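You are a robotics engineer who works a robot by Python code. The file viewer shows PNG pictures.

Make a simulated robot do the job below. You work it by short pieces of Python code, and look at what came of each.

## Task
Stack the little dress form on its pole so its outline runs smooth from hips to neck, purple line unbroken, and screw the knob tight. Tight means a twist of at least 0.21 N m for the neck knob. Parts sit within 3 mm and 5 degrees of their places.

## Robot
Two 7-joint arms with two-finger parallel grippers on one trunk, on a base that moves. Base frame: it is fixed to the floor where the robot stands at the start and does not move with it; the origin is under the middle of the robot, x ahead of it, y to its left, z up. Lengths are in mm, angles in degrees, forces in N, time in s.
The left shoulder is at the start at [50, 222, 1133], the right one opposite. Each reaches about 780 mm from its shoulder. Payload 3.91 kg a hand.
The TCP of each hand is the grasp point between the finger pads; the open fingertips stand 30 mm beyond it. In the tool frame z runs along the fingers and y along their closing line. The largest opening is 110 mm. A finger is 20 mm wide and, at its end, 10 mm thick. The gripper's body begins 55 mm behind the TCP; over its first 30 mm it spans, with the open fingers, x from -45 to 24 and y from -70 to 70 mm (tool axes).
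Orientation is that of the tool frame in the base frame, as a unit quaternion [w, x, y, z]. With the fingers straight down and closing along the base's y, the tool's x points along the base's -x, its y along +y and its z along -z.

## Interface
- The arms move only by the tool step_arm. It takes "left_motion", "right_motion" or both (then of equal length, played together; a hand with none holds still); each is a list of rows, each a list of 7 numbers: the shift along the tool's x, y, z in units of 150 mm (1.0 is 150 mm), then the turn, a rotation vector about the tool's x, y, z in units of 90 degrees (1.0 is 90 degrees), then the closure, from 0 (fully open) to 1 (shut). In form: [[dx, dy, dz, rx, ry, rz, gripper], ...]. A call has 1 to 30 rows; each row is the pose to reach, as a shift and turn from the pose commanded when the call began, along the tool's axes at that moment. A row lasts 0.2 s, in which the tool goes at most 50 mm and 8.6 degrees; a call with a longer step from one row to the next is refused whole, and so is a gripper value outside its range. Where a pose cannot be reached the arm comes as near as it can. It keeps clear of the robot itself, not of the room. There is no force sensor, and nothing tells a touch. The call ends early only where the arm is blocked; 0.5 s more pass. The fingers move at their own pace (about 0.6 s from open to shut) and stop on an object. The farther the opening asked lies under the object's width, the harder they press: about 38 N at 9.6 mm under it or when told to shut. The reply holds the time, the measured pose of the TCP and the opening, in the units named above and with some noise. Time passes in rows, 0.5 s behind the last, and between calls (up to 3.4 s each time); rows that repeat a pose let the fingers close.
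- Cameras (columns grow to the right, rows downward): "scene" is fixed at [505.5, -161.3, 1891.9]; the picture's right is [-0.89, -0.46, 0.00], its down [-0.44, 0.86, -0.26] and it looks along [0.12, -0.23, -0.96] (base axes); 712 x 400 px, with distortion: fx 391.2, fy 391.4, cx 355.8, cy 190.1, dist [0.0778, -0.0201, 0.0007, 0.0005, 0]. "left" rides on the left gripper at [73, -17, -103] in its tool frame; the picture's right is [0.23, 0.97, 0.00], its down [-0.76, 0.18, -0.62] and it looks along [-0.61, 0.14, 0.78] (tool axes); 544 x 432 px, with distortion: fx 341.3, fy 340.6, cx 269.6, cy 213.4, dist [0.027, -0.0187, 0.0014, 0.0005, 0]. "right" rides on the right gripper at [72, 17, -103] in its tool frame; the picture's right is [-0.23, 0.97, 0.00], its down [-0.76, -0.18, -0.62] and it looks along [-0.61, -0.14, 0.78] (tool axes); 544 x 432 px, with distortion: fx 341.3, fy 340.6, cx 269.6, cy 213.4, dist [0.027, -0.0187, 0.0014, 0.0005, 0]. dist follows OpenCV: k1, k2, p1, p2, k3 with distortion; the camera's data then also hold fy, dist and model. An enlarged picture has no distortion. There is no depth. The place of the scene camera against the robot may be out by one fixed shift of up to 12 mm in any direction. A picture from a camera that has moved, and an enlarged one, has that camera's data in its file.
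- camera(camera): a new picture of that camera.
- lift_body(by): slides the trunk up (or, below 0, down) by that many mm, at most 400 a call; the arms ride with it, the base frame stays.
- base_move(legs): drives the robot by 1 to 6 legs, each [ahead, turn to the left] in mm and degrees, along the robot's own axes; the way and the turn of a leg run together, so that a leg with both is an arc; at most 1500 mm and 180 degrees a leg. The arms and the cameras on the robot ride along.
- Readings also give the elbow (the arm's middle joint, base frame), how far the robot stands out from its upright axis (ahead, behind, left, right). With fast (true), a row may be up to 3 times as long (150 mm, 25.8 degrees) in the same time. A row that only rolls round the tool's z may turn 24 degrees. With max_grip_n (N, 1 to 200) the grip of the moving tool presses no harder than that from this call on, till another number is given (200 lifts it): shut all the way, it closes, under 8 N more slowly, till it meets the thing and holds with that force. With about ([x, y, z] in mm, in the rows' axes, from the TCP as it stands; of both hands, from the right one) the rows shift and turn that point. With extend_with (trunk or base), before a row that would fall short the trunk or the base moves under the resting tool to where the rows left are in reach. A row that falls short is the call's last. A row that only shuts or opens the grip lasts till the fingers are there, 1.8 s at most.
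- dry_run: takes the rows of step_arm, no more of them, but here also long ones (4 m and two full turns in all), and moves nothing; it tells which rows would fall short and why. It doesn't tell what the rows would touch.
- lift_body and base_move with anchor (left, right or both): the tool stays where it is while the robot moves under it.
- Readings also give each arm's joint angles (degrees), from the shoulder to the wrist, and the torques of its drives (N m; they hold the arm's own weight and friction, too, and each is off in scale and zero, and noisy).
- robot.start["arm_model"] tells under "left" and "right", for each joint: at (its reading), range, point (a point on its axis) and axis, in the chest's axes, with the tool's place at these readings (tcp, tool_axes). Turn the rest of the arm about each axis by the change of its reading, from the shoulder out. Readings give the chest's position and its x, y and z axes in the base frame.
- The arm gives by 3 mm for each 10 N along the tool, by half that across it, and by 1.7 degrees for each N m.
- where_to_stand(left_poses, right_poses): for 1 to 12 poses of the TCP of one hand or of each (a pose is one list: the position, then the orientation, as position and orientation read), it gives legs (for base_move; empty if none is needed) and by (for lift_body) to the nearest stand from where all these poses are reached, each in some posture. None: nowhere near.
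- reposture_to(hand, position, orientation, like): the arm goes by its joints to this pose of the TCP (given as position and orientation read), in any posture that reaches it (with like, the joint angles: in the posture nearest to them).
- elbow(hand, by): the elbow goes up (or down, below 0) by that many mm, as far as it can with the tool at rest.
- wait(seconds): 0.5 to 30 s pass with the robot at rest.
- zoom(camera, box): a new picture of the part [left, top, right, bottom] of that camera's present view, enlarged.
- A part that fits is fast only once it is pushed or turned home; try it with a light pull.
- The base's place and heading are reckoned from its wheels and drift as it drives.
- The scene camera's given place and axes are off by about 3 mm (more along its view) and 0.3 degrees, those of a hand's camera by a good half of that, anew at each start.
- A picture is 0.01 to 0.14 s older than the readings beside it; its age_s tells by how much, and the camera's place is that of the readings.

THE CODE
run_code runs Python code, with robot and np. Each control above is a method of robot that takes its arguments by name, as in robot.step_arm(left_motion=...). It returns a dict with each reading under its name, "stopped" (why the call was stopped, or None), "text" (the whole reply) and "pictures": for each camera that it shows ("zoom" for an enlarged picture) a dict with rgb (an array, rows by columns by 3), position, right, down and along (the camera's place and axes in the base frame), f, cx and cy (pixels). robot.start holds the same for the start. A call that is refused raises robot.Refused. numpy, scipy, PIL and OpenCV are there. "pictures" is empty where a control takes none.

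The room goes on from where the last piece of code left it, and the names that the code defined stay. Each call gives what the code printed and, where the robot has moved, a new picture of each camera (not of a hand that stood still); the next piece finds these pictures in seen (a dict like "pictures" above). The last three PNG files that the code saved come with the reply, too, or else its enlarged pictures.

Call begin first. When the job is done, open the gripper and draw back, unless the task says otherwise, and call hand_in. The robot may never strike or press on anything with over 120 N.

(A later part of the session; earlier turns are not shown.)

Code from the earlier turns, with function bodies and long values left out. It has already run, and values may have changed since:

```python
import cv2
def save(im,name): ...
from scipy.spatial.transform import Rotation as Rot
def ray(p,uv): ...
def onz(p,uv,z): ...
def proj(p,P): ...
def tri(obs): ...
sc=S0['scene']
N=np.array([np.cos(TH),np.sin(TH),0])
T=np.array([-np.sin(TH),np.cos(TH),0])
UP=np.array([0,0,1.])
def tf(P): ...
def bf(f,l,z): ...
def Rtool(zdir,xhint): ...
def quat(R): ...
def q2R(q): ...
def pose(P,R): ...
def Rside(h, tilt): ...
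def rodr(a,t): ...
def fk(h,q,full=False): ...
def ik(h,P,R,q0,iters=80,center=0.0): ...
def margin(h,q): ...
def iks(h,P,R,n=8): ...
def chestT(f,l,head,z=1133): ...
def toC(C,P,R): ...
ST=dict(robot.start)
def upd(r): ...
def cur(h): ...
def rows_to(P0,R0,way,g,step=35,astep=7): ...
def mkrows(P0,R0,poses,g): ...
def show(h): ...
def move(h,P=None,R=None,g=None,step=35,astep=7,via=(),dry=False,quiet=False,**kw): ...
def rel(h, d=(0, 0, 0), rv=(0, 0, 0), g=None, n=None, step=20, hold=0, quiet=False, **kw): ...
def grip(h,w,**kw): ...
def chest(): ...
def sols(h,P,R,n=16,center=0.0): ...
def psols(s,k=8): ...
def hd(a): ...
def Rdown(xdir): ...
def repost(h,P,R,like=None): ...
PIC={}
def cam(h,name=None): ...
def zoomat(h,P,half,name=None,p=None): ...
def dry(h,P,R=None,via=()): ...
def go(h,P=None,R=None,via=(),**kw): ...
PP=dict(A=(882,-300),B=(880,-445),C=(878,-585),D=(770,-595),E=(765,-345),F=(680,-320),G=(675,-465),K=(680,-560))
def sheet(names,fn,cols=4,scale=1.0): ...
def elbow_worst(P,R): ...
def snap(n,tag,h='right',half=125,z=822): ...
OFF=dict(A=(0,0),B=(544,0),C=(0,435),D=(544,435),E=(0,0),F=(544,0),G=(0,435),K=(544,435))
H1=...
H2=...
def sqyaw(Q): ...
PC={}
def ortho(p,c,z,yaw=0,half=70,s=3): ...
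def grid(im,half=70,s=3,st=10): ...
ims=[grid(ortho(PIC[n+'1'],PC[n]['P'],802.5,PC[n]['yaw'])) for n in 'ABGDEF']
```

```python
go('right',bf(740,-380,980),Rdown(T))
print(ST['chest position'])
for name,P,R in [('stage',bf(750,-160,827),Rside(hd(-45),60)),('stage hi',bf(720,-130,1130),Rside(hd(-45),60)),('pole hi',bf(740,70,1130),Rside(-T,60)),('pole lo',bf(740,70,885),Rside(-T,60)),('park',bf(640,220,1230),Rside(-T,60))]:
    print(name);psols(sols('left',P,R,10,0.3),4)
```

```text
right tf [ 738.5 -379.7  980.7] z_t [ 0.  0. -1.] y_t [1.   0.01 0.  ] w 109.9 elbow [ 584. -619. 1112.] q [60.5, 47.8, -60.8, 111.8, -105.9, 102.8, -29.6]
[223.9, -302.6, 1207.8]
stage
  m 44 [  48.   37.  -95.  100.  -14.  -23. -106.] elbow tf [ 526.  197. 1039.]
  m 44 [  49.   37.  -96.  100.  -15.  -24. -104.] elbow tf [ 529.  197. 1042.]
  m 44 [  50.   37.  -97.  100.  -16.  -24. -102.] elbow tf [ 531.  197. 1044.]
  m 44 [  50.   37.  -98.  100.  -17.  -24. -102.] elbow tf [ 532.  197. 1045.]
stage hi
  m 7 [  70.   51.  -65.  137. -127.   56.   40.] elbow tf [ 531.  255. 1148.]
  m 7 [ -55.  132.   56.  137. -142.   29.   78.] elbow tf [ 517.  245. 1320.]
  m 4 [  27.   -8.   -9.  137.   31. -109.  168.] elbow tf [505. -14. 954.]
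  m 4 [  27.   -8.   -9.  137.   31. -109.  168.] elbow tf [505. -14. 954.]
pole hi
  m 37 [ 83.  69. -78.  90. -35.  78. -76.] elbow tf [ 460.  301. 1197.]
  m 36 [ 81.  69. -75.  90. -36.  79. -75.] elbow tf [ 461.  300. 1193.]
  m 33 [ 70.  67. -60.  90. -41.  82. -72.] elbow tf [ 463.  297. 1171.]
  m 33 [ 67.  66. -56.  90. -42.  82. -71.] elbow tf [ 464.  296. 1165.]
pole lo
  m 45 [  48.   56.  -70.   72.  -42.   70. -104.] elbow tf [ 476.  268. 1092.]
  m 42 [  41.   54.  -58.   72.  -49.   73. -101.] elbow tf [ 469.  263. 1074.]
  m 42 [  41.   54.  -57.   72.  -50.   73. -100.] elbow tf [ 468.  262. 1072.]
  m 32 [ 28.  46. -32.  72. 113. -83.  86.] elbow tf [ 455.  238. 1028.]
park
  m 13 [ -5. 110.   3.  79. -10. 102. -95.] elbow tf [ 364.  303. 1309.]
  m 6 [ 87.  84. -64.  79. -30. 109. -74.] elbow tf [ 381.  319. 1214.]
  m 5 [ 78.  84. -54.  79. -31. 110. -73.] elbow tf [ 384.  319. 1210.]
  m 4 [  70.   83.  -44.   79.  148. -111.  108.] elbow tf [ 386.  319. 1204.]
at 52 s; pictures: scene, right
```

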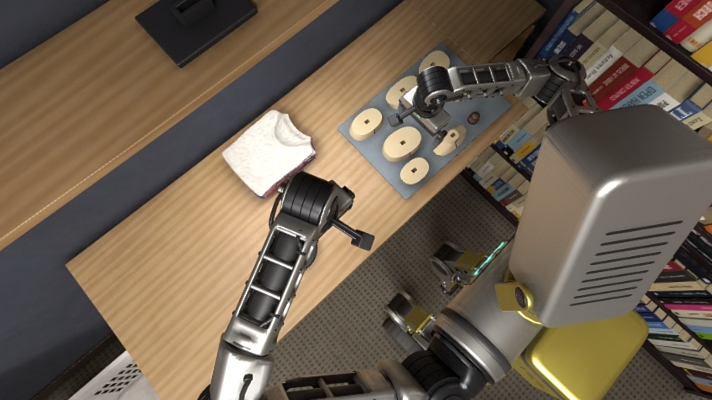

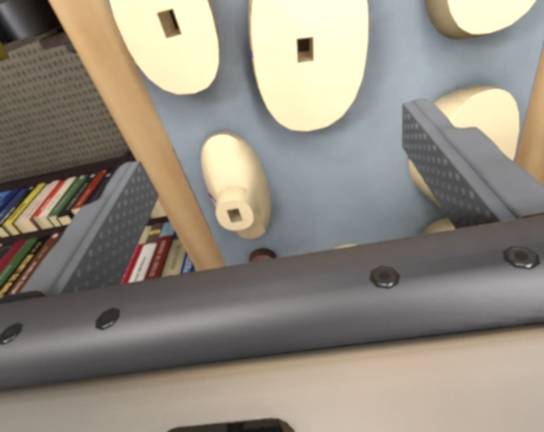

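```python
go('left',bf(640,20,1270))
r=repost('left',bf(740,60,1270),Rside(-T,60),[105,70,-85,85,-35,85,-60])
go('left',bf(740,75,1150),Rside(-T,60))
p=cam('left','Lp1f');zoomat('left',bf(740,55,1075),50,'Lp1',p);
```

```text
left tf [ 640.7   20.9 1270.5] z_t [ 0. -0. -1.] y_t [-0.07  1.   -0.  ] w 110.0 elbow [ 497.  243. 1345.] q [131.7, 49.2, -90.4, 106.7, 126.7, -110.4, 64.4]
STOPPED: stopped (left hand): the arm was blocked; the commanded pose is now the measured one
left tf [ 858.    30.  1330.6] z_t [ 0.88 -0.35 -0.33] y_t [0.4  0.91 0.09] w 105.5 elbow [ 491.  273. 1291.] q [118.6, 58.5, -90.0, 103.8, 79.3, -45.1, 26.2]
left tf [ 739.9   77.3 1150.3] z_t [-0.01 -0.86 -0.51] y_t [-1.    0.01 -0.01] w 110.2 elbow [ 458.  300. 1229.] q [101.6, 68.9, -97.8, 88.4, 152.2, -78.5, 100.0]
at 61 s; pictures: scene, left, 123_zoom.png
```

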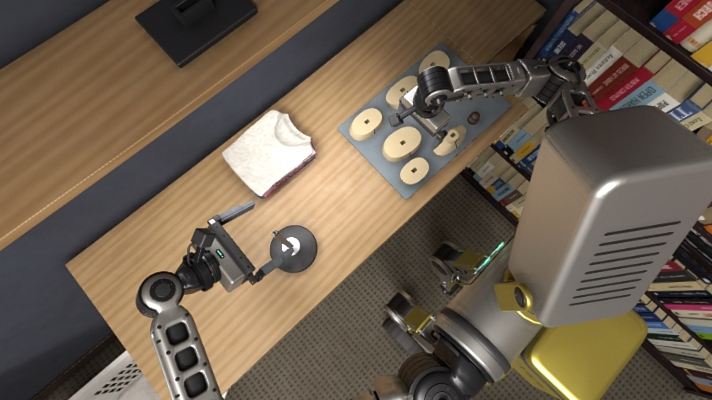

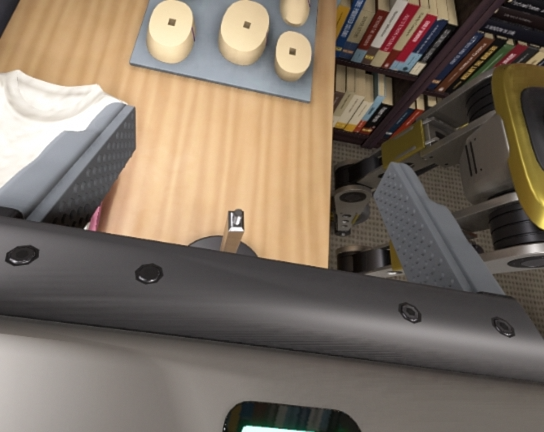

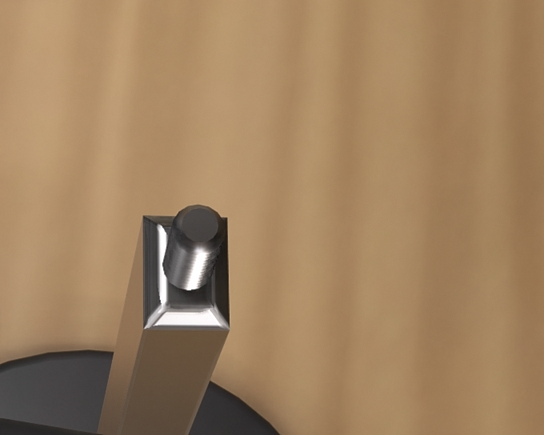

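```python
for z in (1000,1200,1300,1320,1350):
    print(z,tf(onz(sc,[(0,250),(170,124),(338,0)],z)).round().tolist())
s1=cam('scene')
d=np.abs(s1['rgb'].astype(int)-sc['rgb'].astype(int)).sum(2)
save(np.vstack([s1['rgb'],np.repeat(np.clip(d*2,0,255).astype(np.uint8)[...,None],3,2)]),'diff.png')
z=robot.zoom(camera='scene',box=[0,0,340,260]);save(z['pictures']['zoom']['rgb'],'sh.png')
print(ST['left_joint torques'],ST['robot x, y, heading'],ST['chest position'])
```

```text
1000 [[1126.0, 534.0, 1000.0], [1137.0, 95.0, 1000.0], [1136.0, -447.0, 1000.0]]
1200 [[992.0, 421.0, 1200.0], [1001.0, 80.0, 1200.0], [1000.0, -340.0, 1200.0]]
1300 [[925.0, 365.0, 1300.0], [933.0, 73.0, 1300.0], [932.0, -286.0, 1300.0]]
1320 [[912.0, 353.0, 1320.0], [919.0, 72.0, 1320.0], [918.0, -276.0, 1320.0]]
1350 [[892.0, 336.0, 1350.0], [899.0, 69.0, 1350.0], [898.0, -260.0, 1350.0]]
[9.29, -1.64, 7.19, -0.42, 0.75, 0.19, 0.12] [222.4, -306.4, -17.1] [223.0, -302.0, 1206.9]
at 61 s; pictures: diff.png, sh.png
```

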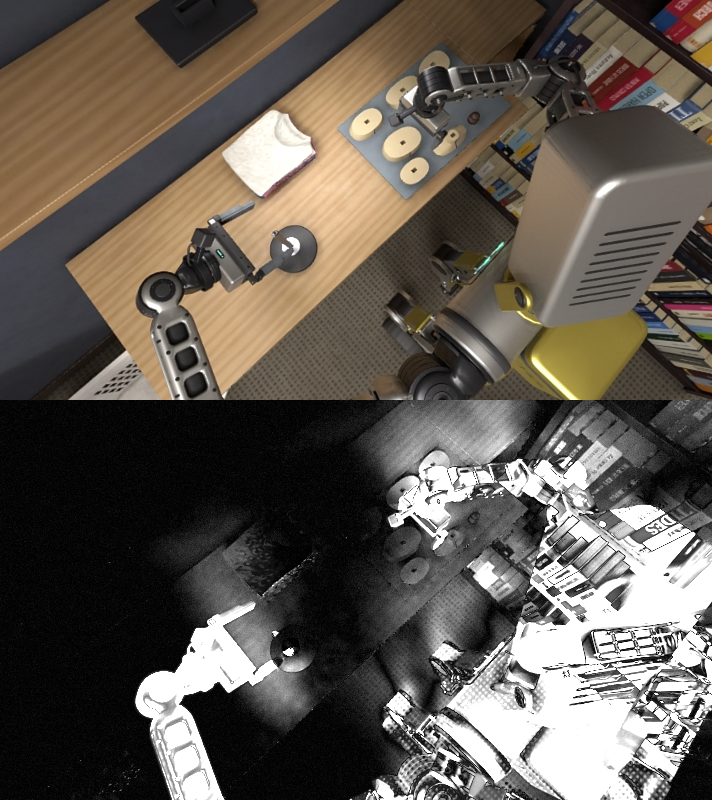

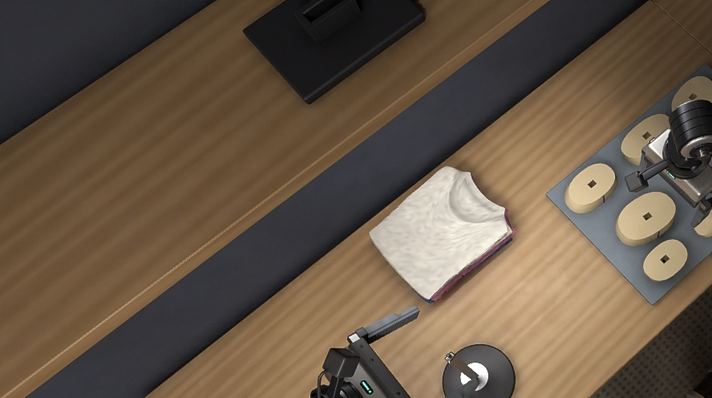

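```python
RL=Rside(-T,60)
go('left',bf(740,135,1110),RL);p=cam('left','Lp2f');zoomat('left',bf(740,55,1075),50,'Lp2',p)
go('left',bf(740,170,1000),RL);p=cam('left','Lp3f');zoomat('left',bf(740,55,835),120,'Lp3',p)
go('left',bf(740,150,1050),RL);p=cam('left','Lp4f');zoomat('left',bf(740,55,1075),60,'Lp4',p)
go('left',bf(740,85,1115),RL);p=cam('left','Lp5f');zoomat('left',bf(740,55,1075),55,'Lp5',p)
sheet(['Lp1','Lp2','Lp3','Lp4','Lp5','Lp3f'],'s1.png',3)
```

```text
left tf [ 739.   135.8 1110.6] z_t [ 0.01 -0.86 -0.5 ] y_t [-1.   -0.01 -0.  ] w 110.2 elbow [ 449.  303. 1213.] q [96.0, 71.0, -98.0, 79.5, 152.2, -84.8, 90.7]
left tf [740.7 169.6 998. ] z_t [ 0.   -0.87 -0.5 ] y_t [-1. -0.  0.] w 110.2 elbow [ 468.  294. 1180.] q [78.0, 66.6, -96.4, 66.5, 152.9, -84.3, 72.6]
left tf [ 741.4  150.4 1050.4] z_t [ 0.   -0.86 -0.5 ] y_t [-1. -0.  0.] w 110.2 elbow [ 456.  301. 1194.] q [83.5, 69.6, -93.5, 74.6, 150.8, -83.8, 82.2]
left tf [ 737.7   83.5 1115.8] z_t [-0.01 -0.86 -0.5 ] y_t [-1.    0.01  0.  ] w 110.2 elbow [ 454.  304. 1208.] q [89.6, 69.8, -89.4, 88.3, 148.8, -77.8, 97.6]
at 66 s; pictures: scene, left, s1.png
```

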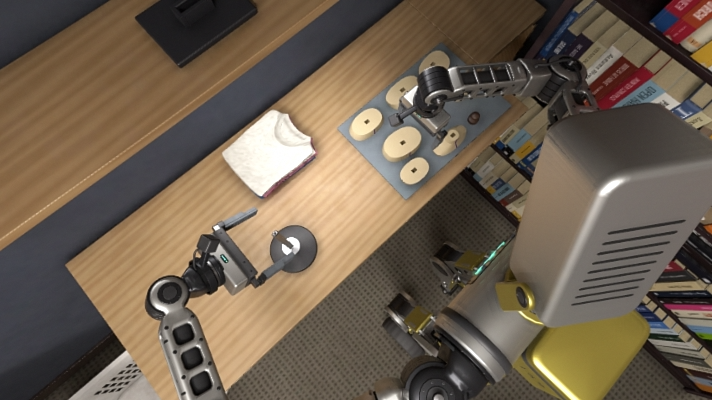

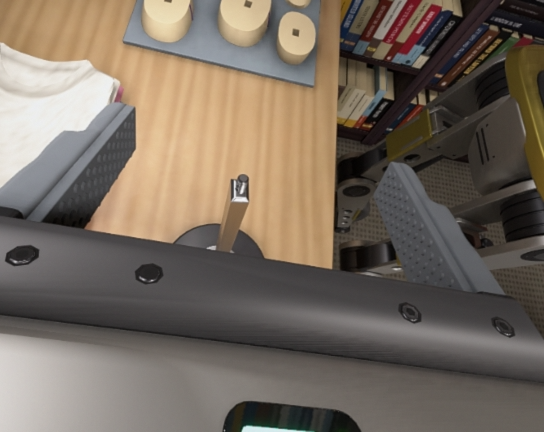

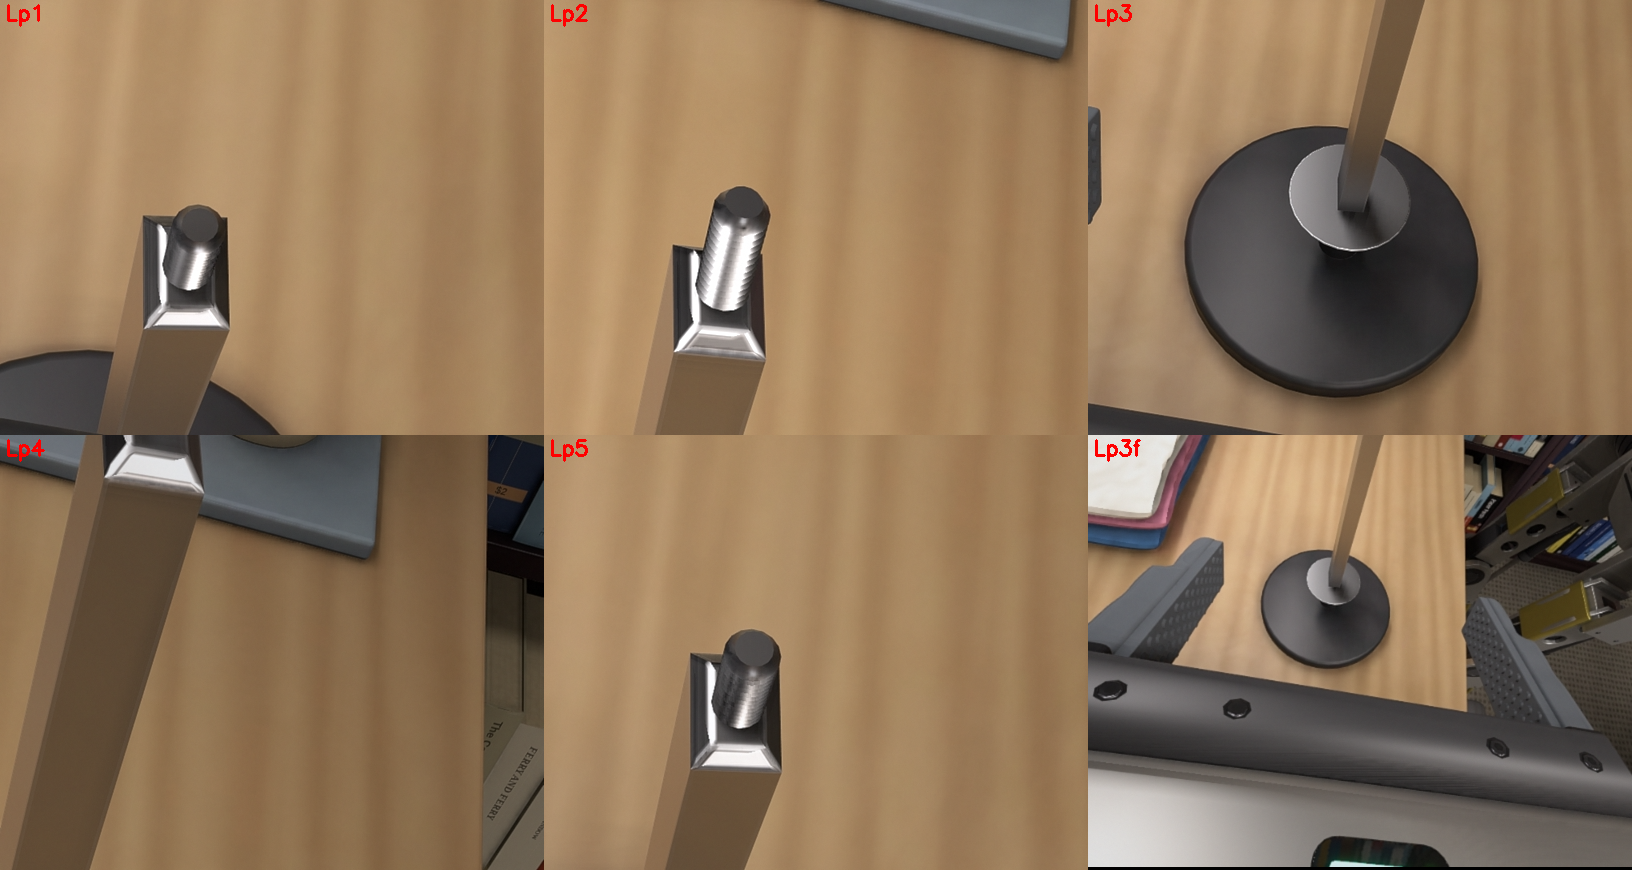

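```python
def o(uv,i,j): return (uv[0]-544*i,uv[1]-435*j)
tip,res=tri([(PIC['Lp1'],(199,222)),(PIC['Lp2'],o((742,202),1,0)),(PIC['Lp5'],o((751,648),1,1))]);print('tip',tf(tip),res)
cA,res=tri([(PIC['Lp1'],(143,329)),(PIC['Lp2'],o((674,353),1,0)),(PIC['Lp4'],o((105,486),0,1)),(PIC['Lp5'],o((691,771),1,1))]);print(tf(cA),res)
cB,res=tri([(PIC['Lp1'],(229,329)),(PIC['Lp2'],o((766,360),1,0)),(PIC['Lp4'],o((204,494),0,1)),(PIC['Lp5'],o((781,771),1,1))]);print(tf(cB),res)
for n,Q in [('Lp1',[(143,216),(227,218),(229,329),(143,329)]),('Lp5',[o(q,1,1) for q in [(691,653),(778,655),(781,771),(691,771)]])]:
    W=onz(PIC[n],Q,cA[2]);print(n,tf(W.mean(0)),sqyaw(W))
for z in (850,855,860,865): print(z,tf(onz(PIC['Lp3'],o((1350,197),2,0),z)),tf(onz(PIC['Lp3'],[o((1338,208),2,0),o((1365,211),2,0)],z)).ravel())
print('tray corner',tri([(PIC['Lp2'],o((1063,53),1,0)),(PIC['Lp4'],o((373,552),0,1)),(PIC['Lp1f'],(311,100))]))
print(tf(onz(PIC['Lp2'],o((1063,53),1,0),803)),tf(onz(PIC['Lp4'],o((373,552),0,1),803)))
```

```text
tip [ 747.57   58.11 1078.36] [0.28, 0.39, 0.65]
[ 751.1    64.81 1059.91] [0.58, 0.74, 0.41, 0.77]
[ 741.38   63.39 1060.65] [0.61, 0.51, 0.37, 0.82]
Lp1 [ 747.56   57.68 1059.91] (np.float64(8.786967515011431), array([ 9.9 , 13.73,  9.92, 13.86]))
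Lp5 [ 746.54   56.56 1059.91] (np.float64(9.692475968646924), array([ 9.9 , 14.26,  9.99, 14.35]))
850 [746.03  55.93 850.  ] [749.92  61.95 850.   739.35  60.78 850.  ]
855 [746.26  59.12 855.  ] [750.08  65.03 855.   739.71  63.88 855.  ]
860 [746.49  62.3  860.  ] [750.23  68.1  860.   740.06  66.97 860.  ]
865 [746.71  65.49 865.  ] [750.39  71.17 865.   740.42  70.07 865.  ]
tray corner (array([ 495.69, -489.11,  795.85]), [1.31, 0.81, 0.59])
[ 640.79 -269.5   803.  ] [ 639.69 -270.66  803.  ]
at 66 s; pictures: none, as the robot has not moved
```

```python
POLE=bf(747.2,57.3,0);PYAW=9.0
for i in range(6):
    r=upd(robot.wait(seconds=0.5));p=cam('left')
    print(tf(ST['left_position']),ST['left_orientation'],tf(p['position']),proj(p,tip),ST['chest position'],ST['clock'])
    if i==0:p0=p
    g0=cv2.cvtColor(p0['rgb'][160:224,210:274],cv2.COLOR_RGB2GRAY).astype(np.float32);g1=cv2.cvtColor(p['rgb'][160:224,210:274],cv2.COLOR_RGB2GRAY).astype(np.float32)
    print('   shift',cv2.phaseCorrelate(g0,g1)[0])
SP=bf(760,-175,0);SY=45
print(dry('left',SP+UP*827-hd(SY-90)*14,Rside(hd(SY-90),60),via=[(bf(750,60,1140),Rside(hd(-81),60)),(bf(780,-160,1130),Rside(hd(-55),60)),(SP+UP*950-hd(SY-90)*14,Rside(hd(SY-90),60))]))
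```

```text
[ 738.51   83.83 1116.7 ] [-0.413, -0.488, 0.716, -0.281] [ 755.49  137.26 1233.5 ] [[240.84 178.51]] [224.2, -302.0, 1212.0] 66.3
   shift (0.0, 0.0)
[ 738.48   83.92 1116.5 ] [-0.413, -0.488, 0.716, -0.28] [ 755.55  137.39 1233.3 ] [[241.   178.11]] [224.1, -302.0, 1212.0] 66.8
   shift (0.13060356980394516, -0.23942092406669957)
[ 738.48   83.92 1116.5 ] [-0.413, -0.489, 0.716, -0.281] [ 755.55  137.39 1233.3 ] [[241.   178.11]] [224.2, -302.0, 1212.0] 67.3
   shift (0.10847085206235718, -0.21960296489456965)
[ 738.48   83.92 1116.5 ] [-0.413, -0.488, 0.716, -0.28] [ 755.58  137.3  1233.3 ] [[241.06 178.3 ]] [224.2, -302.0, 1212.0] 67.8
   shift (0.057064184193873047, -0.09864712003197695)
[ 738.48   83.92 1116.5 ] [-0.413, -0.488, 0.716, -0.28] [ 755.58  137.3  1233.3 ] [[241.06 178.29]] [224.2, -302.0, 1212.0] 68.3
   shift (0.04961217997068701, -0.1332594850056168)
[ 738.48   83.92 1116.5 ] [-0.413, -0.488, 0.716, -0.28] [ 755.58  137.3  1233.3 ] [[241.06 178.29]] [224.2, -302.0, 1212.0] 68.8
   shift (0.04861608352036839, -0.11449521286393605)
True
at 69 s; pictures: scene
```

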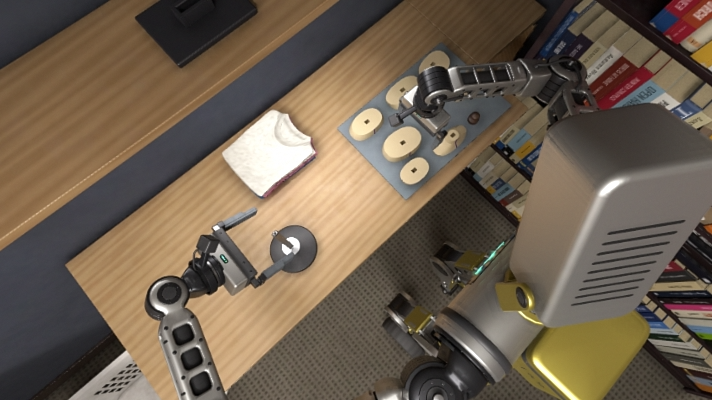

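```python
from scipy.ndimage import map_coordinates,gaussian_filter
from scipy.optimize import minimize
def fit_hole(p,c,yaw,rng_xy=8,rng_yaw=10,a=7.55,b=5.55,show_=None):
    # c: 3D guess of hole centre on the top face; yaw in the table frame
    G=gaussian_filter(cv2.cvtColor(p['rgb'],cv2.COLOR_RGB2GRAY).astype(float),0.8)
    s=np.linspace(-0.8,0.8,9)
    def pts(e):
        L=[np.c_[np.full(9,sg*(b+e)),s*a] for sg in(1,-1)]+[np.c_[s*b,np.full(9,sg*(a+e))] for sg in(1,-1)]
        return np.vstack(L)
    def samp(x,Q):
        P=c+x[0]*N+x[1]*T+Q[:,:1]*hd(x[2])+Q[:,1:]*hd(x[2]+90);uv=proj(p,P)
        return map_coordinates(G,[uv[:,1],uv[:,0]],order=1,mode='nearest')
    def score(x,e):
        d=(samp(x,pts(e))-samp(x,pts(-e))).reshape(4,9).mean(1)
        return np.sum(np.sign(d)*np.sqrt(np.abs(d)+4))
    best=max(((score((i,j,yaw+k),1.0),(i,j,yaw+k)) for i in np.arange(-rng_xy,rng_xy+.1,1) for j in np.arange(-rng_xy,rng_xy+.1,1) for k in np.linspace(-rng_yaw,rng_yaw,5)))[1]
    x=np.array(best,float)
    for e in(0.8,0.4):
        x=minimize(lambda x:-score(x,e),x,method='Nelder-Mead',options=dict(initial_simplex=np.vstack([x,x+np.diag([.4,.4,2])]),xatol=.02,fatol=.005)).x
    P=c+x[0]*N+x[1]*T
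    im=p['rgb'].copy()
    Q=np.array([P+i*b*hd(x[2])+j*a*hd(x[2]+90) for i,j in[(1,1),(1,-1),(-1,-1),(-1,1)]])
    cv2.polylines(im,[(proj(p,Q)*16).astype(np.int32)],True,(0,255,0),1,cv2.LINE_AA,4)
    if show_: save(im,show_)
    return P,x[2],im
def settle(t=0.5): upd(robot.wait(seconds=t))
def look_hole(h,c,yaw,half=70,fn='hole.png',**kw):
    settle();p=cam(h);z=zoomat(h,c,half,None,p);P,y,im=fit_hole(z,np.array(c,float),yaw,**kw)
    save(np.hstack([im,cv2.resize(p['rgb'],(544,im.shape[0]))]),fn)
    print('hole',tf(P),'yaw',round(y,1));return P,y
ZT=832.4
for n in 'ABCDEF':PC[n]['P'][2]=ZT
go('right',PC['F']['P']*[1,1,0]+UP*900,Rdown(N),g=0.03)
P,y=look_hole('right',PC['F']['P'],PC['F']['yaw'])
```

```text
right tf [ 682.4 -336.5  899.6] z_t [ 0. -0. -1.] y_t [-0.01 -1.    0.  ] w 106.8 elbow [ 558. -595. 1042.] q [41.9, 40.9, -58.9, 118.1, -122.8, 101.6, 67.7]
hole [ 683.96 -336.74  832.4 ] yaw 0.3
at 72 s; pictures: scene, right, hole.png
```

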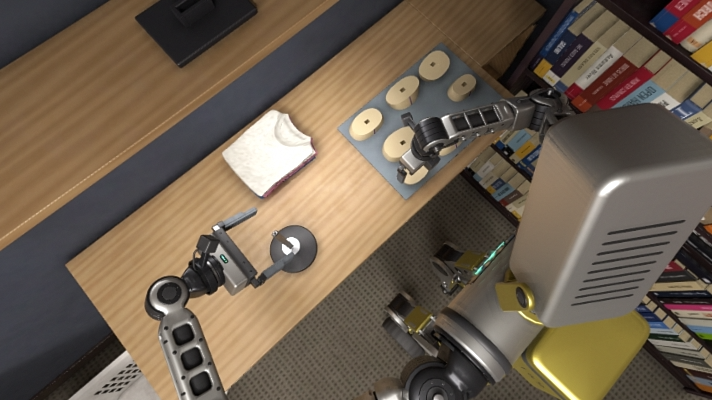

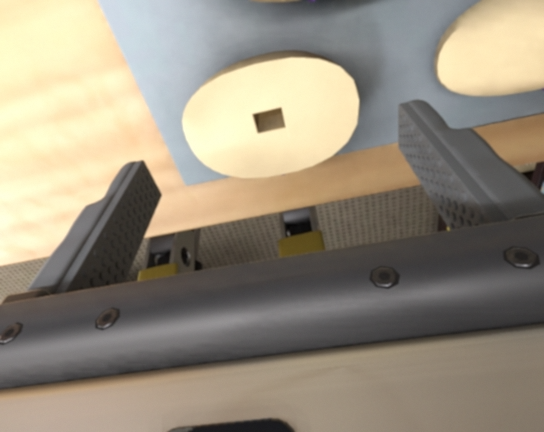

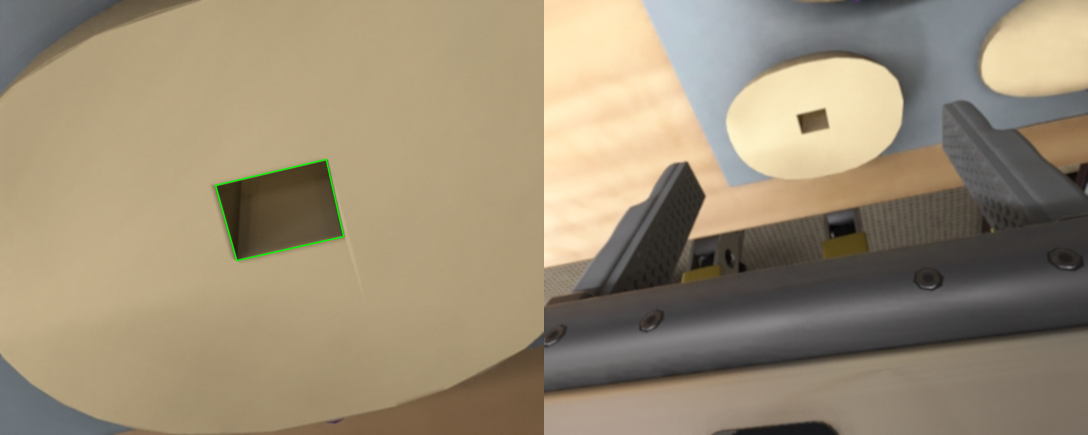

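```python
def fine(h,P,R=None,tol=0.6,n=3):
    for i in range(n):
        settle();P0,R0=cur(h)
        if np.linalg.norm(P0-P)<tol and (R is None or np.degrees(Rot.from_matrix(R0.T@R).magnitude())<0.35):break
        move(h,P,R,quiet=True)
    else: settle()
    show(h)
PC['F']['P']=P;PC['F']['yaw']=y
c=P*[1,1,0]-N*1.5
go('right',c+UP*870,Rdown(hd(y)),step=20);fine('right',c+UP*870,Rdown(hd(y)),1.0)
go('right',c+UP*839,step=12)
cam('right','t1')
r=grip('right',0,max_grip_n=12,hold=3)
cam('right','t2');sheet(['t1','t2'],'s1.png',2)
```

```text
right tf [ 684.  -336.1  869.3] z_t [ 0.  0. -1.] y_t [ 0.01 -1.    0.  ] w 106.8 elbow [ 550. -590. 1032.] q [39.6, 40.7, -61.0, 115.0, -126.2, 97.3, 65.4]
right tf [ 682.4 -336.3  869.2] z_t [ 0.  0. -1.] y_t [ 0.01 -1.    0.  ] w 106.8 elbow [ 551. -593. 1035.] q [39.3, 41.1, -61.0, 115.5, -126.2, 97.3, 65.6]
right tf [ 680.5 -338.2  837.9] z_t [ 0.  0. -1.] y_t [ 0.01 -1.    0.  ] w 106.8 elbow [ 544. -591. 1028.] q [36.9, 40.7, -62.9, 112.3, -129.4, 93.0, 64.0]
right tf [ 680.5 -338.1  837.9] z_t [ 0.  0. -1.] y_t [ 0.01 -1.    0.  ] w 89.1 elbow [ 544. -591. 1028.] q [36.9, 40.7, -62.9, 112.3, -129.4, 93.0, 64.0]
at 78 s; pictures: scene, right, s1.png
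```

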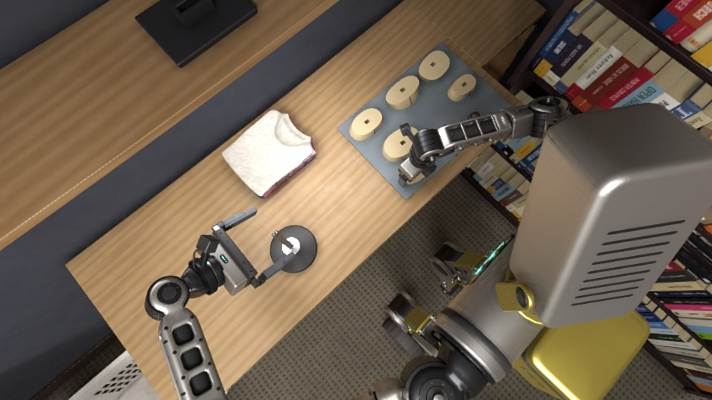

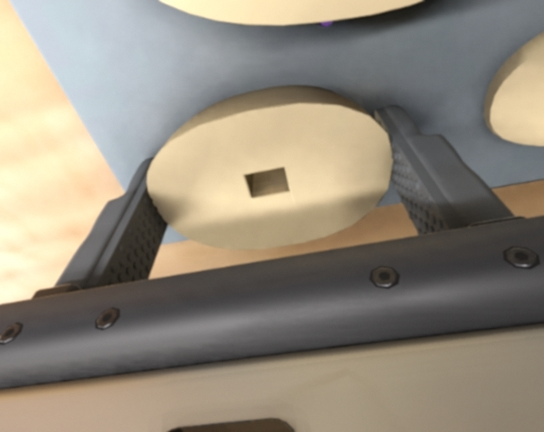

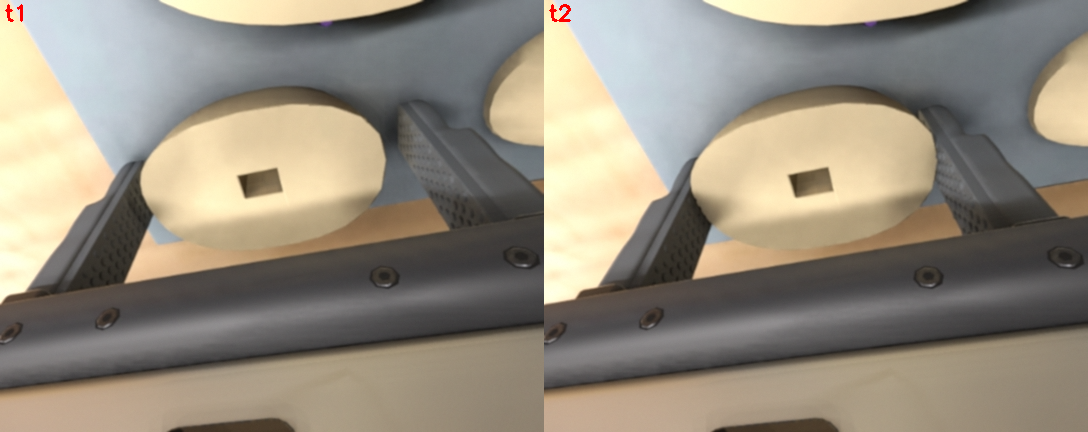

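```python
zg=cur('right')[0][2]
rel('right',(0,0,55),step=20)
tgt=bf(780,-508,0)
go('right',tgt+UP*(zg+55),Rdown(hd(45)),step=30)
fine('right',tgt+UP*(zg+40),Rdown(hd(45)),1.0)
cam('right','t1');print(ST['stands out'])
```

```text
right tf [ 681.2 -337.8  893.5] z_t [ 0.  0. -1.] y_t [ 0.01 -1.    0.  ] w 89.1 elbow [ 553. -591. 1043.] q [41.3, 41.4, -59.3, 118.1, -123.3, 100.6, 66.9]
right tf [ 778.3 -508.   895.1] z_t [-0.  0. -1.] y_t [ 0.7  -0.71 -0.  ] w 89.1 elbow [ 532. -656. 1106.] q [48.3, 58.0, -57.2, 94.5, -110.8, 87.7, -10.3]
right tf [ 780.4 -507.3  878.1] z_t [ 0.  0. -1.] y_t [ 0.71 -0.71  0.  ] w 89.1 elbow [ 534. -653. 1101.] q [47.1, 56.9, -58.0, 92.7, -112.2, 85.6, -11.2]
[535.0, 293.0, 551.0, 533.0]
at 84 s; pictures: scene, right
```

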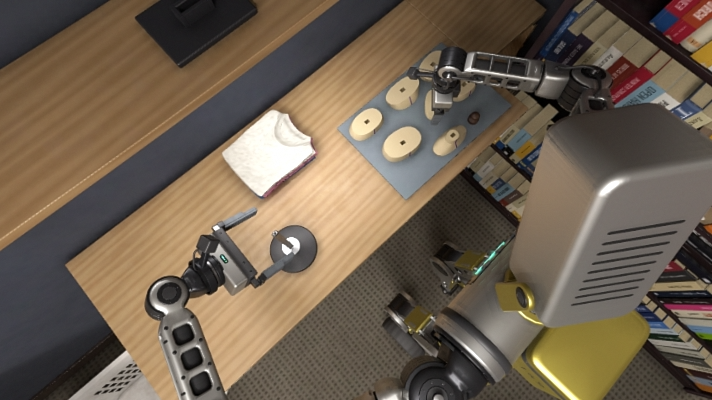

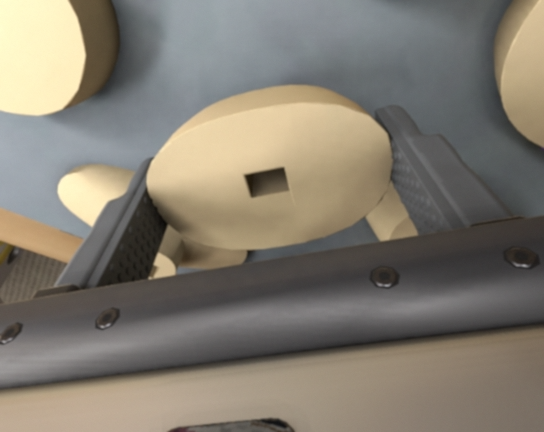

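```python
go('right',tgt+UP*(zg+6),step=15);go('right',tgt+UP*(zg-0.3),step=4)
grip('right',102,hold=1)
rel('right',(0,0,62),step=20)
PC['F']['P'],PC['F']['yaw']=look_hole('right',tgt+hd(45)*3+UP*ZT,45,fn='holeF.png')
FB=dict(E=(38,45),A=(35,42),D=(32,34),F=(33.5,29),C=(46,32),B=(46,32),G=(17.5,17.5))
def hoverR(n):
    y=PC[n]['yaw'];fr,bk=FB[n];c=PC[n]['P']*[1,1,0]+hd(y)*(bk-fr)/2
    go('right',c+UP*895,Rdown(hd(y+90)),g=1-min(108,fr+bk+18)/110)
    PC[n]['P'],PC[n]['yaw']=look_hole('right',PC[n]['P'],y)
hoverR('E')
```

```text
right tf [ 779.3 -508.5  844.4] z_t [-0.  0. -1.] y_t [ 0.71 -0.71 -0.  ] w 89.1 elbow [ 533. -643. 1089.] q [44.4, 55.2, -59.4, 89.2, -114.2, 81.2, -12.4]
right tf [ 780.9 -509.   839.7] z_t [ 0.  0. -1.] y_t [ 0.71 -0.71  0.  ] w 89.1 elbow [ 535. -646. 1085.] q [44.2, 54.6, -59.6, 88.2, -114.6, 80.6, -12.8]
right tf [ 781.7 -509.3  838.3] z_t [ 0.  0. -1.] y_t [ 0.71 -0.71  0.  ] w 101.8 elbow [ 535. -646. 1085.] q [44.1, 54.6, -59.6, 88.0, -114.6, 80.4, -12.9]
right tf [ 781.7 -508.7  898.9] z_t [ 0.  0. -1.] y_t [ 0.71 -0.71  0.  ] w 101.6 elbow [ 534. -656. 1107.] q [48.8, 57.9, -57.0, 94.4, -110.8, 88.2, -10.8]
hole [ 783.92 -506.81  832.4 ] yaw 45.0
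right tf [ 767.9 -370.9  895.8] z_t [ 0.01 -0.   -1.  ] y_t [ 0.99 -0.13  0.01] w 101.6 elbow [ 586. -596. 1081.] q [53.9, 42.1, -65.4, 99.5, -116.1, 92.5, -27.9]
hole [ 763.84 -371.47  832.4 ] yaw -6.8
at 90 s; pictures: scene, right, holeF.png, hole.png
```

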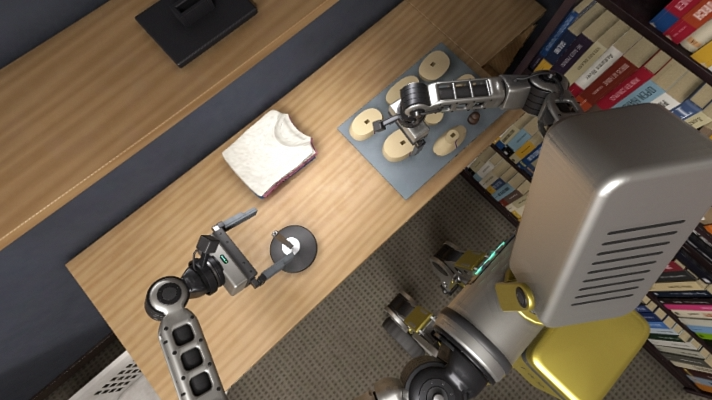

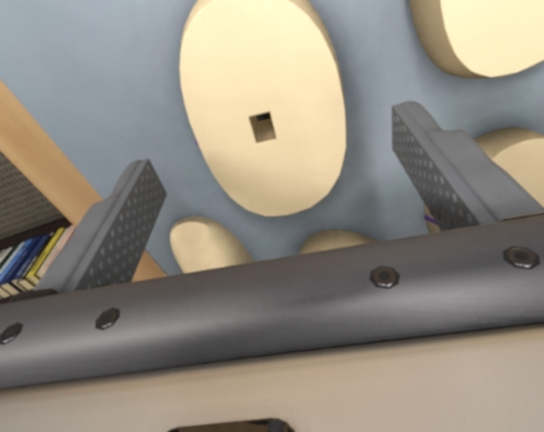

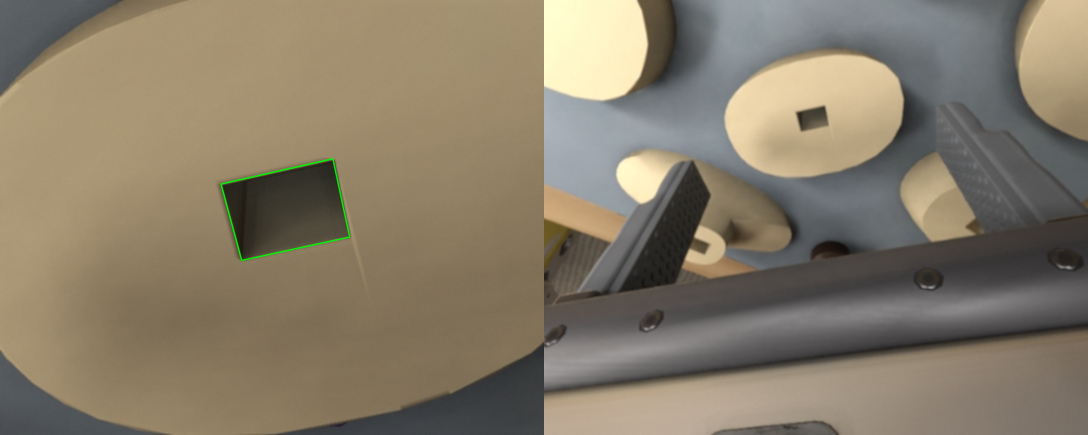

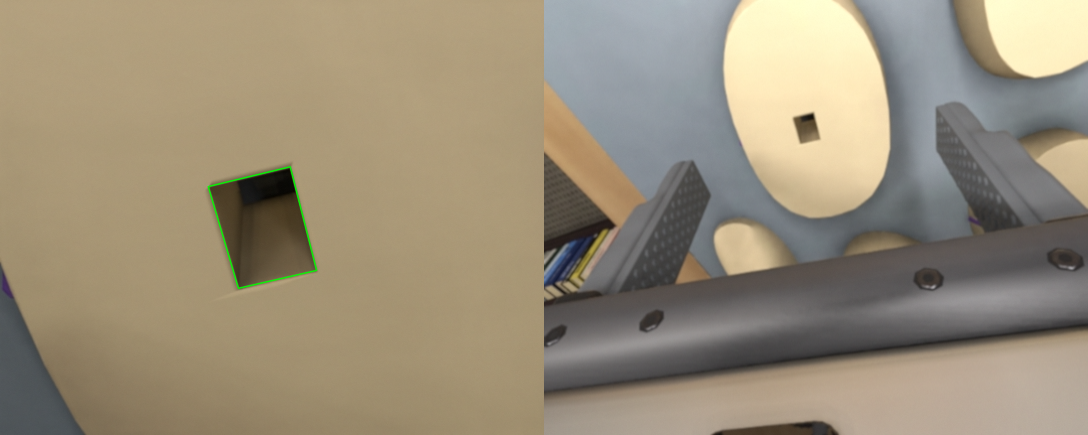

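```python
ZTAB=799.0;ZTRAY=802.4
def pickR(n,z=838.5,f=14):
    y=PC[n]['yaw'];fr,bk=FB[n];c=PC[n]['P']*[1,1,0]+hd(y)*(bk-fr)/2;R=Rdown(hd(y+90))
    go('right',c+UP*(z+32),R,step=20,quiet=True);fine('right',c+UP*(z+32),R,1.0)
    go('right',c+UP*z,step=10,quiet=True);fine('right',c+UP*z,R,1.2,2)
    grip('right',0,max_grip_n=f,hold=3);settle()
    zg=cur('right')[0][2];cam('right','t1')
    rel('right',(0,0,60),step=20);cam('right','t2');sheet(['t1','t2'],'s1.png',2)
    return zg
def stageR(n,zg,via=()):
    fr,bk=FB[n];c=SP+hd(SY)*(bk-fr)/2;R=Rdown(hd(SY+90));zp=zg-(ZTRAY-ZTAB)
    go('right',c+UP*(zg+60),R,via=via,step=30,quiet=True)
    go('right',c+UP*(zp+8),R,step=15,quiet=True);fine('right',c+UP*(zp+8),R,1.2,2)
    go('right',c+UP*(zp-0.8),R,step=3,quiet=True);settle();show('right')
    grip('right',min(108,fr+bk+18),hold=1)
    rel('right',(0,0,60),step=20)
    return look_hole('right',SP+UP*(ZT-(ZTRAY-ZTAB)),SY)
zg=pickR('E')
```

```text
right tf [ 766.9 -371.8  871.4] z_t [ 0.   -0.01 -1.  ] y_t [ 0.99 -0.12  0.  ] w 101.6 elbow [ 582. -590. 1074.] q [52.0, 41.7, -66.9, 97.4, -117.9, 89.7, -29.7]
right tf [ 767.2 -371.5  837.6] z_t [ 0.   -0.01 -1.  ] y_t [ 0.99 -0.12  0.  ] w 101.6 elbow [ 580. -584. 1060.] q [49.6, 40.3, -68.6, 93.7, -120.3, 85.6, -30.9]
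right tf [ 767.1 -371.7  837.5] z_t [ 0.   -0.01 -1.  ] y_t [ 0.99 -0.12  0.  ] w 81.0 elbow [ 580. -584. 1060.] q [49.5, 40.3, -68.5, 93.8, -120.5, 85.6, -30.4]
right tf [ 767.9 -371.9  899.1] z_t [ 0.   -0.01 -1.  ] y_t [ 0.99 -0.12  0.  ] w 81.0 elbow [ 586. -594. 1081.] q [54.5, 42.5, -65.7, 99.7, -115.5, 93.0, -28.3]
at 100 s; pictures: scene, right, s1.png
```

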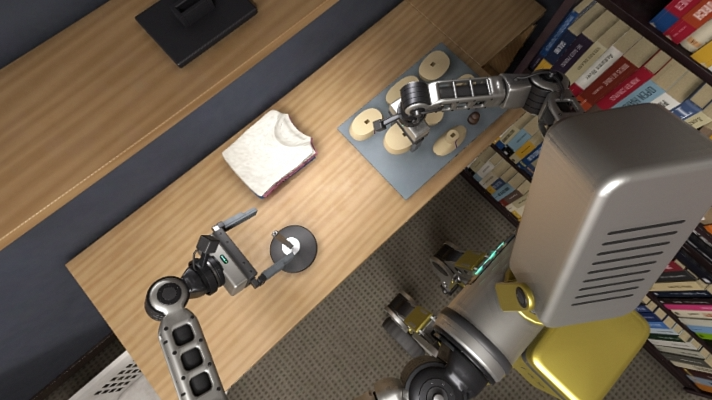

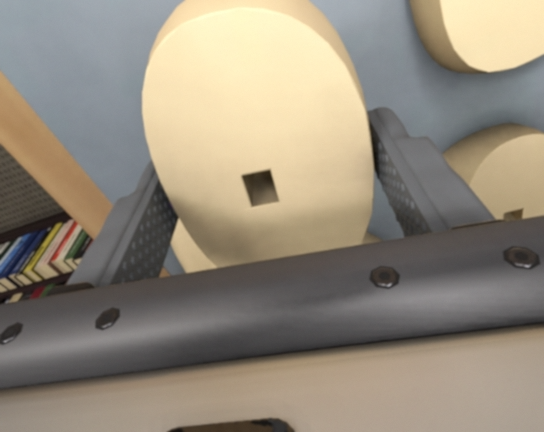

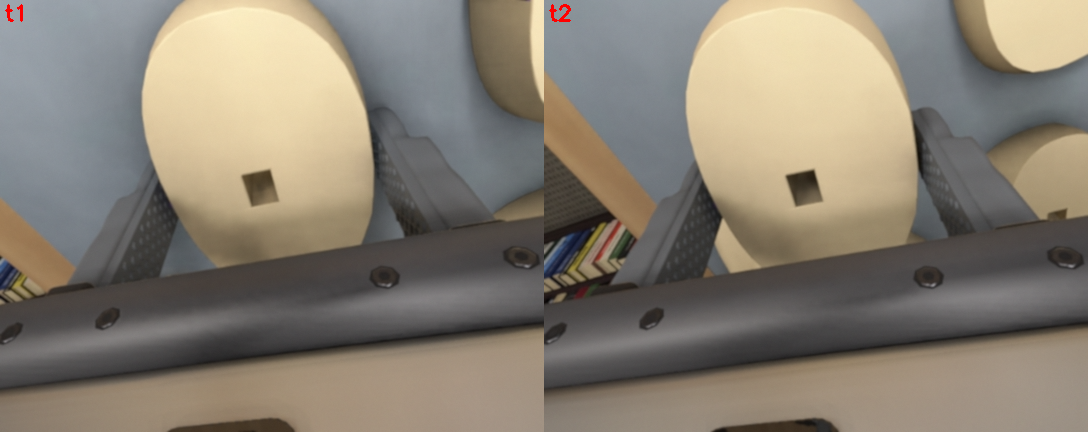

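```python
PS,YS=stageR('E',zg)
```

```text
right tf [ 762.1 -173.   841.1] z_t [-0.  0. -1.] y_t [ 0.7   0.71 -0.  ] w 81.0 elbow [ 641. -432. 1059.] q [59.0, 9.0, -80.4, 75.0, -120.5, 86.1, -67.1]
right tf [ 762.2 -173.4  832. ] z_t [-0.  0. -1.] y_t [ 0.71  0.7  -0.  ] w 81.0 elbow [ 637. -428. 1059.] q [58.4, 8.5, -80.7, 73.5, -120.9, 85.0, -67.2]
right tf [ 762.2 -173.5  832.1] z_t [-0.  0. -1.] y_t [ 0.71  0.7  -0.  ] w 101.0 elbow [ 637. -428. 1059.] q [58.4, 8.5, -80.7, 73.5, -120.9, 85.0, -67.2]
right tf [ 762.2 -171.8  892.2] z_t [-0.  0. -1.] y_t [ 0.71  0.7  -0.  ] w 101.0 elbow [ 648. -437. 1083.] q [63.4, 10.0, -78.0, 80.1, -116.8, 91.9, -64.2]
hole [ 756.81 -170.83  829.  ] yaw 45.1
at 109 s; pictures: scene, right, hole.png
```

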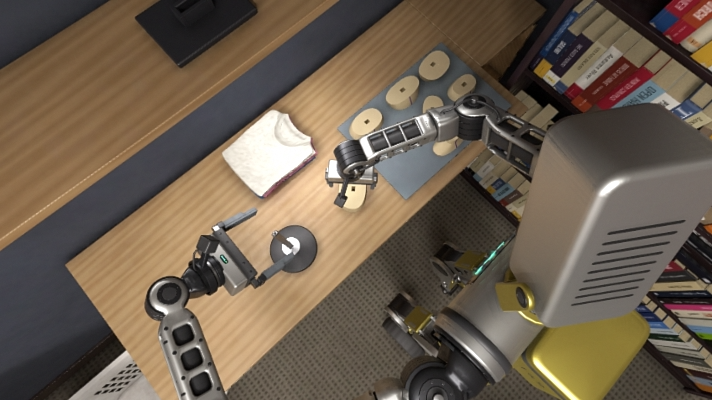

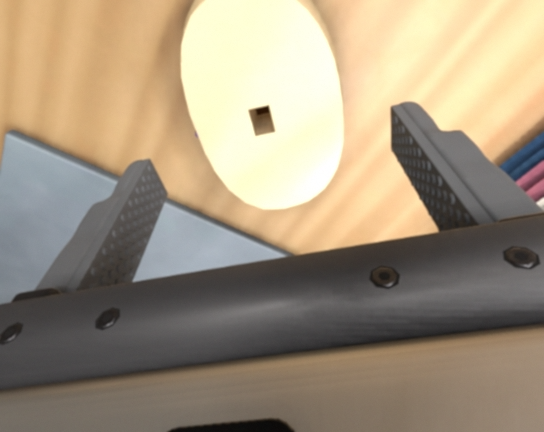

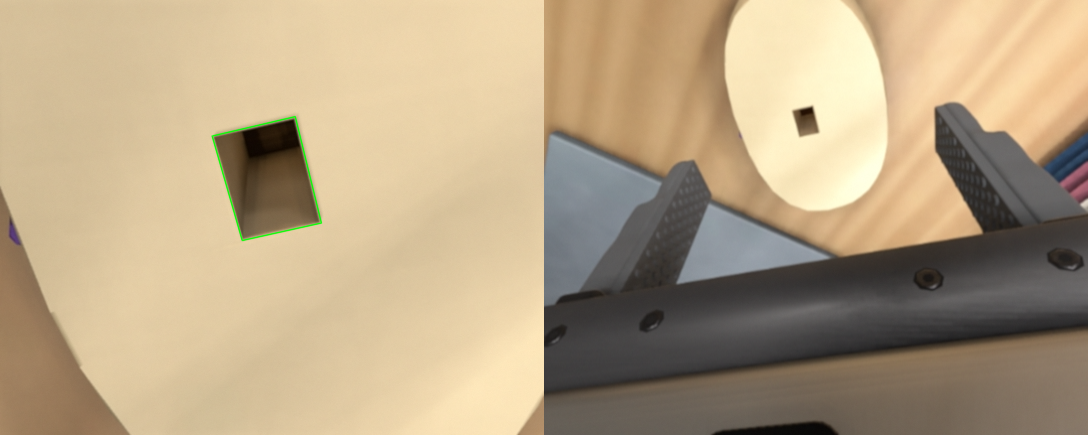

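```python
PIC['stR']=cam('right');zR=zoomat('right',PS,70,'stRz',PIC['stR'])
go('right',bf(760,-420,930),Rdown(T))
RS=Rside(hd(SY-90),60);RP=Rside(hd(PYAW-90),60)
WAY=[(bf(750,60,1140),RP),(bf(780,-160,1130),Rside(hd(-55),60))]
go('left',SP+UP*900-hd(SY-90)*30,RS,via=WAY+[(SP+UP*980-hd(SY-90)*10,RS)])
settle();p=cam('left');zL=zoomat('left',PS,70,'stLz',p)
Pl,yl,im=fit_hole(zL,PS,YS);Pr,yr,_=fit_hole(zR,PS,YS);save(im,'hole.png')
print(tf(Pl),yl,tf(Pr),yr);X_,res=tri([(zL,proj(zL,Pl)[0]),(zR,proj(zR,Pr)[0])]);print(tf(X_),res)
```

```text
right tf [ 760.2 -420.4  930.9] z_t [ 0.  0. -1.] y_t [1. 0. 0.] w 101.0 elbow [ 567. -633. 1107.] q [56.1, 51.7, -63.5, 104.9, -109.9, 93.6, -38.9]
left tf [ 739.3 -154.2  900.7] z_t [ 0.61 -0.61 -0.49] y_t [-0.71 -0.71  0.  ] w 110.2 elbow [ 613.  166. 1199.] q [91.8, 27.9, -139.2, 115.3, 152.1, 40.1, 123.6]
[ 761.9  -171.27  829.  ] 44.827602749058194 [ 756.81 -170.85  829.  ] 45.03688905701047
[ 740.4  -140.24  911.23] [0.71, 0.71]
at 116 s; pictures: scene, right, left, hole.png
```

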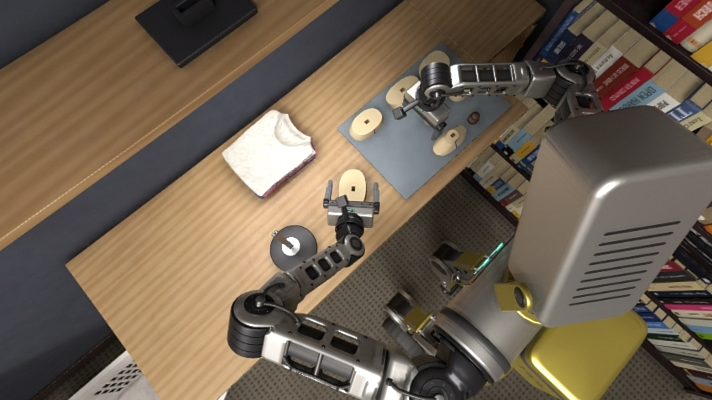

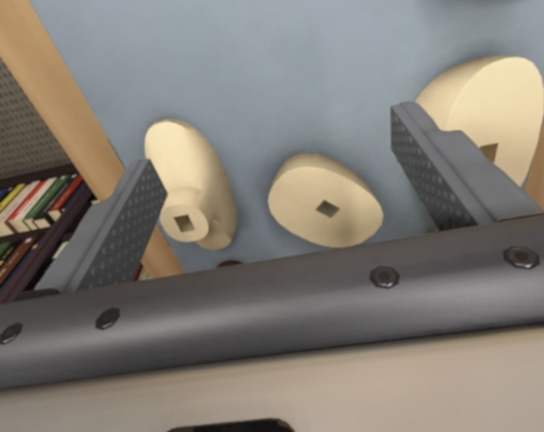

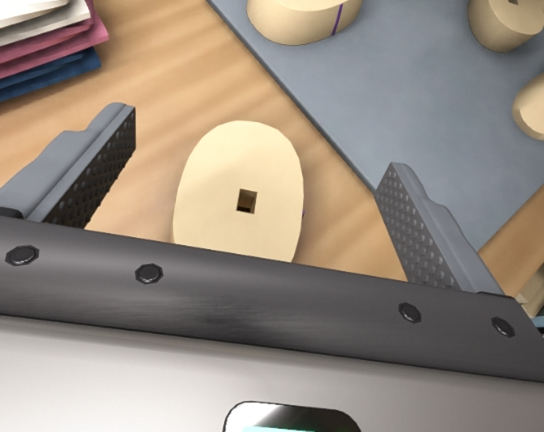

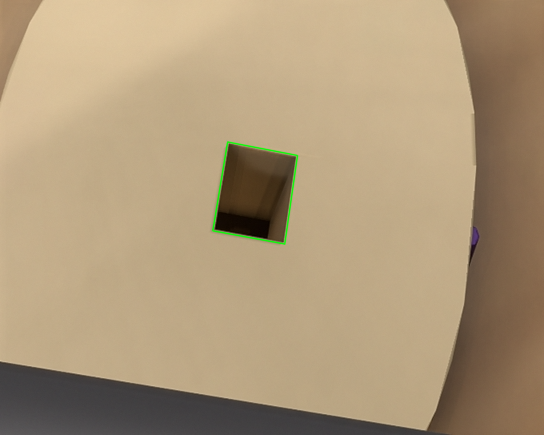

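```python
obs=[(zL,proj(zL,Pl)[0])]
d=hd(SY-90)
for back,z in [(5,895),(90,865)]:
    go('left',SP+UP*z-d*back,RS,step=25)
    settle();p=cam('left');zz=zoomat('left',Pl,70,None,p);Pi,yi,im=fit_hole(zz,Pl,YS);print(tf(Pi),yi);obs.append((zz,proj(zz,Pi)[0]))
X_,res=tri(obs);print(tf(X_),res);save(im,'hole.png')
```

```text
left tf [ 756.7 -170.6  893.9] z_t [ 0.61 -0.61 -0.5 ] y_t [-0.71 -0.7   0.  ] w 110.2 elbow [ 626.  150. 1193.] q [90.6, 24.1, -137.5, 110.2, 154.7, 38.0, 124.0]
[ 761.54 -171.87  829.  ] 44.957278379308676
left tf [ 697.6 -112.4  864.8] z_t [ 0.61 -0.61 -0.5 ] y_t [-0.7  -0.71 -0.01] w 110.2 elbow [ 562.  227. 1142.] q [77.7, 42.5, -132.2, 118.6, 144.8, 37.4, 111.5]
[ 760.74 -171.77  829.  ] 45.04889259180548
[ 761.75 -172.13  827.89] [0.62, 0.08, 0.54]
at 119 s; pictures: scene, left, hole.png
```

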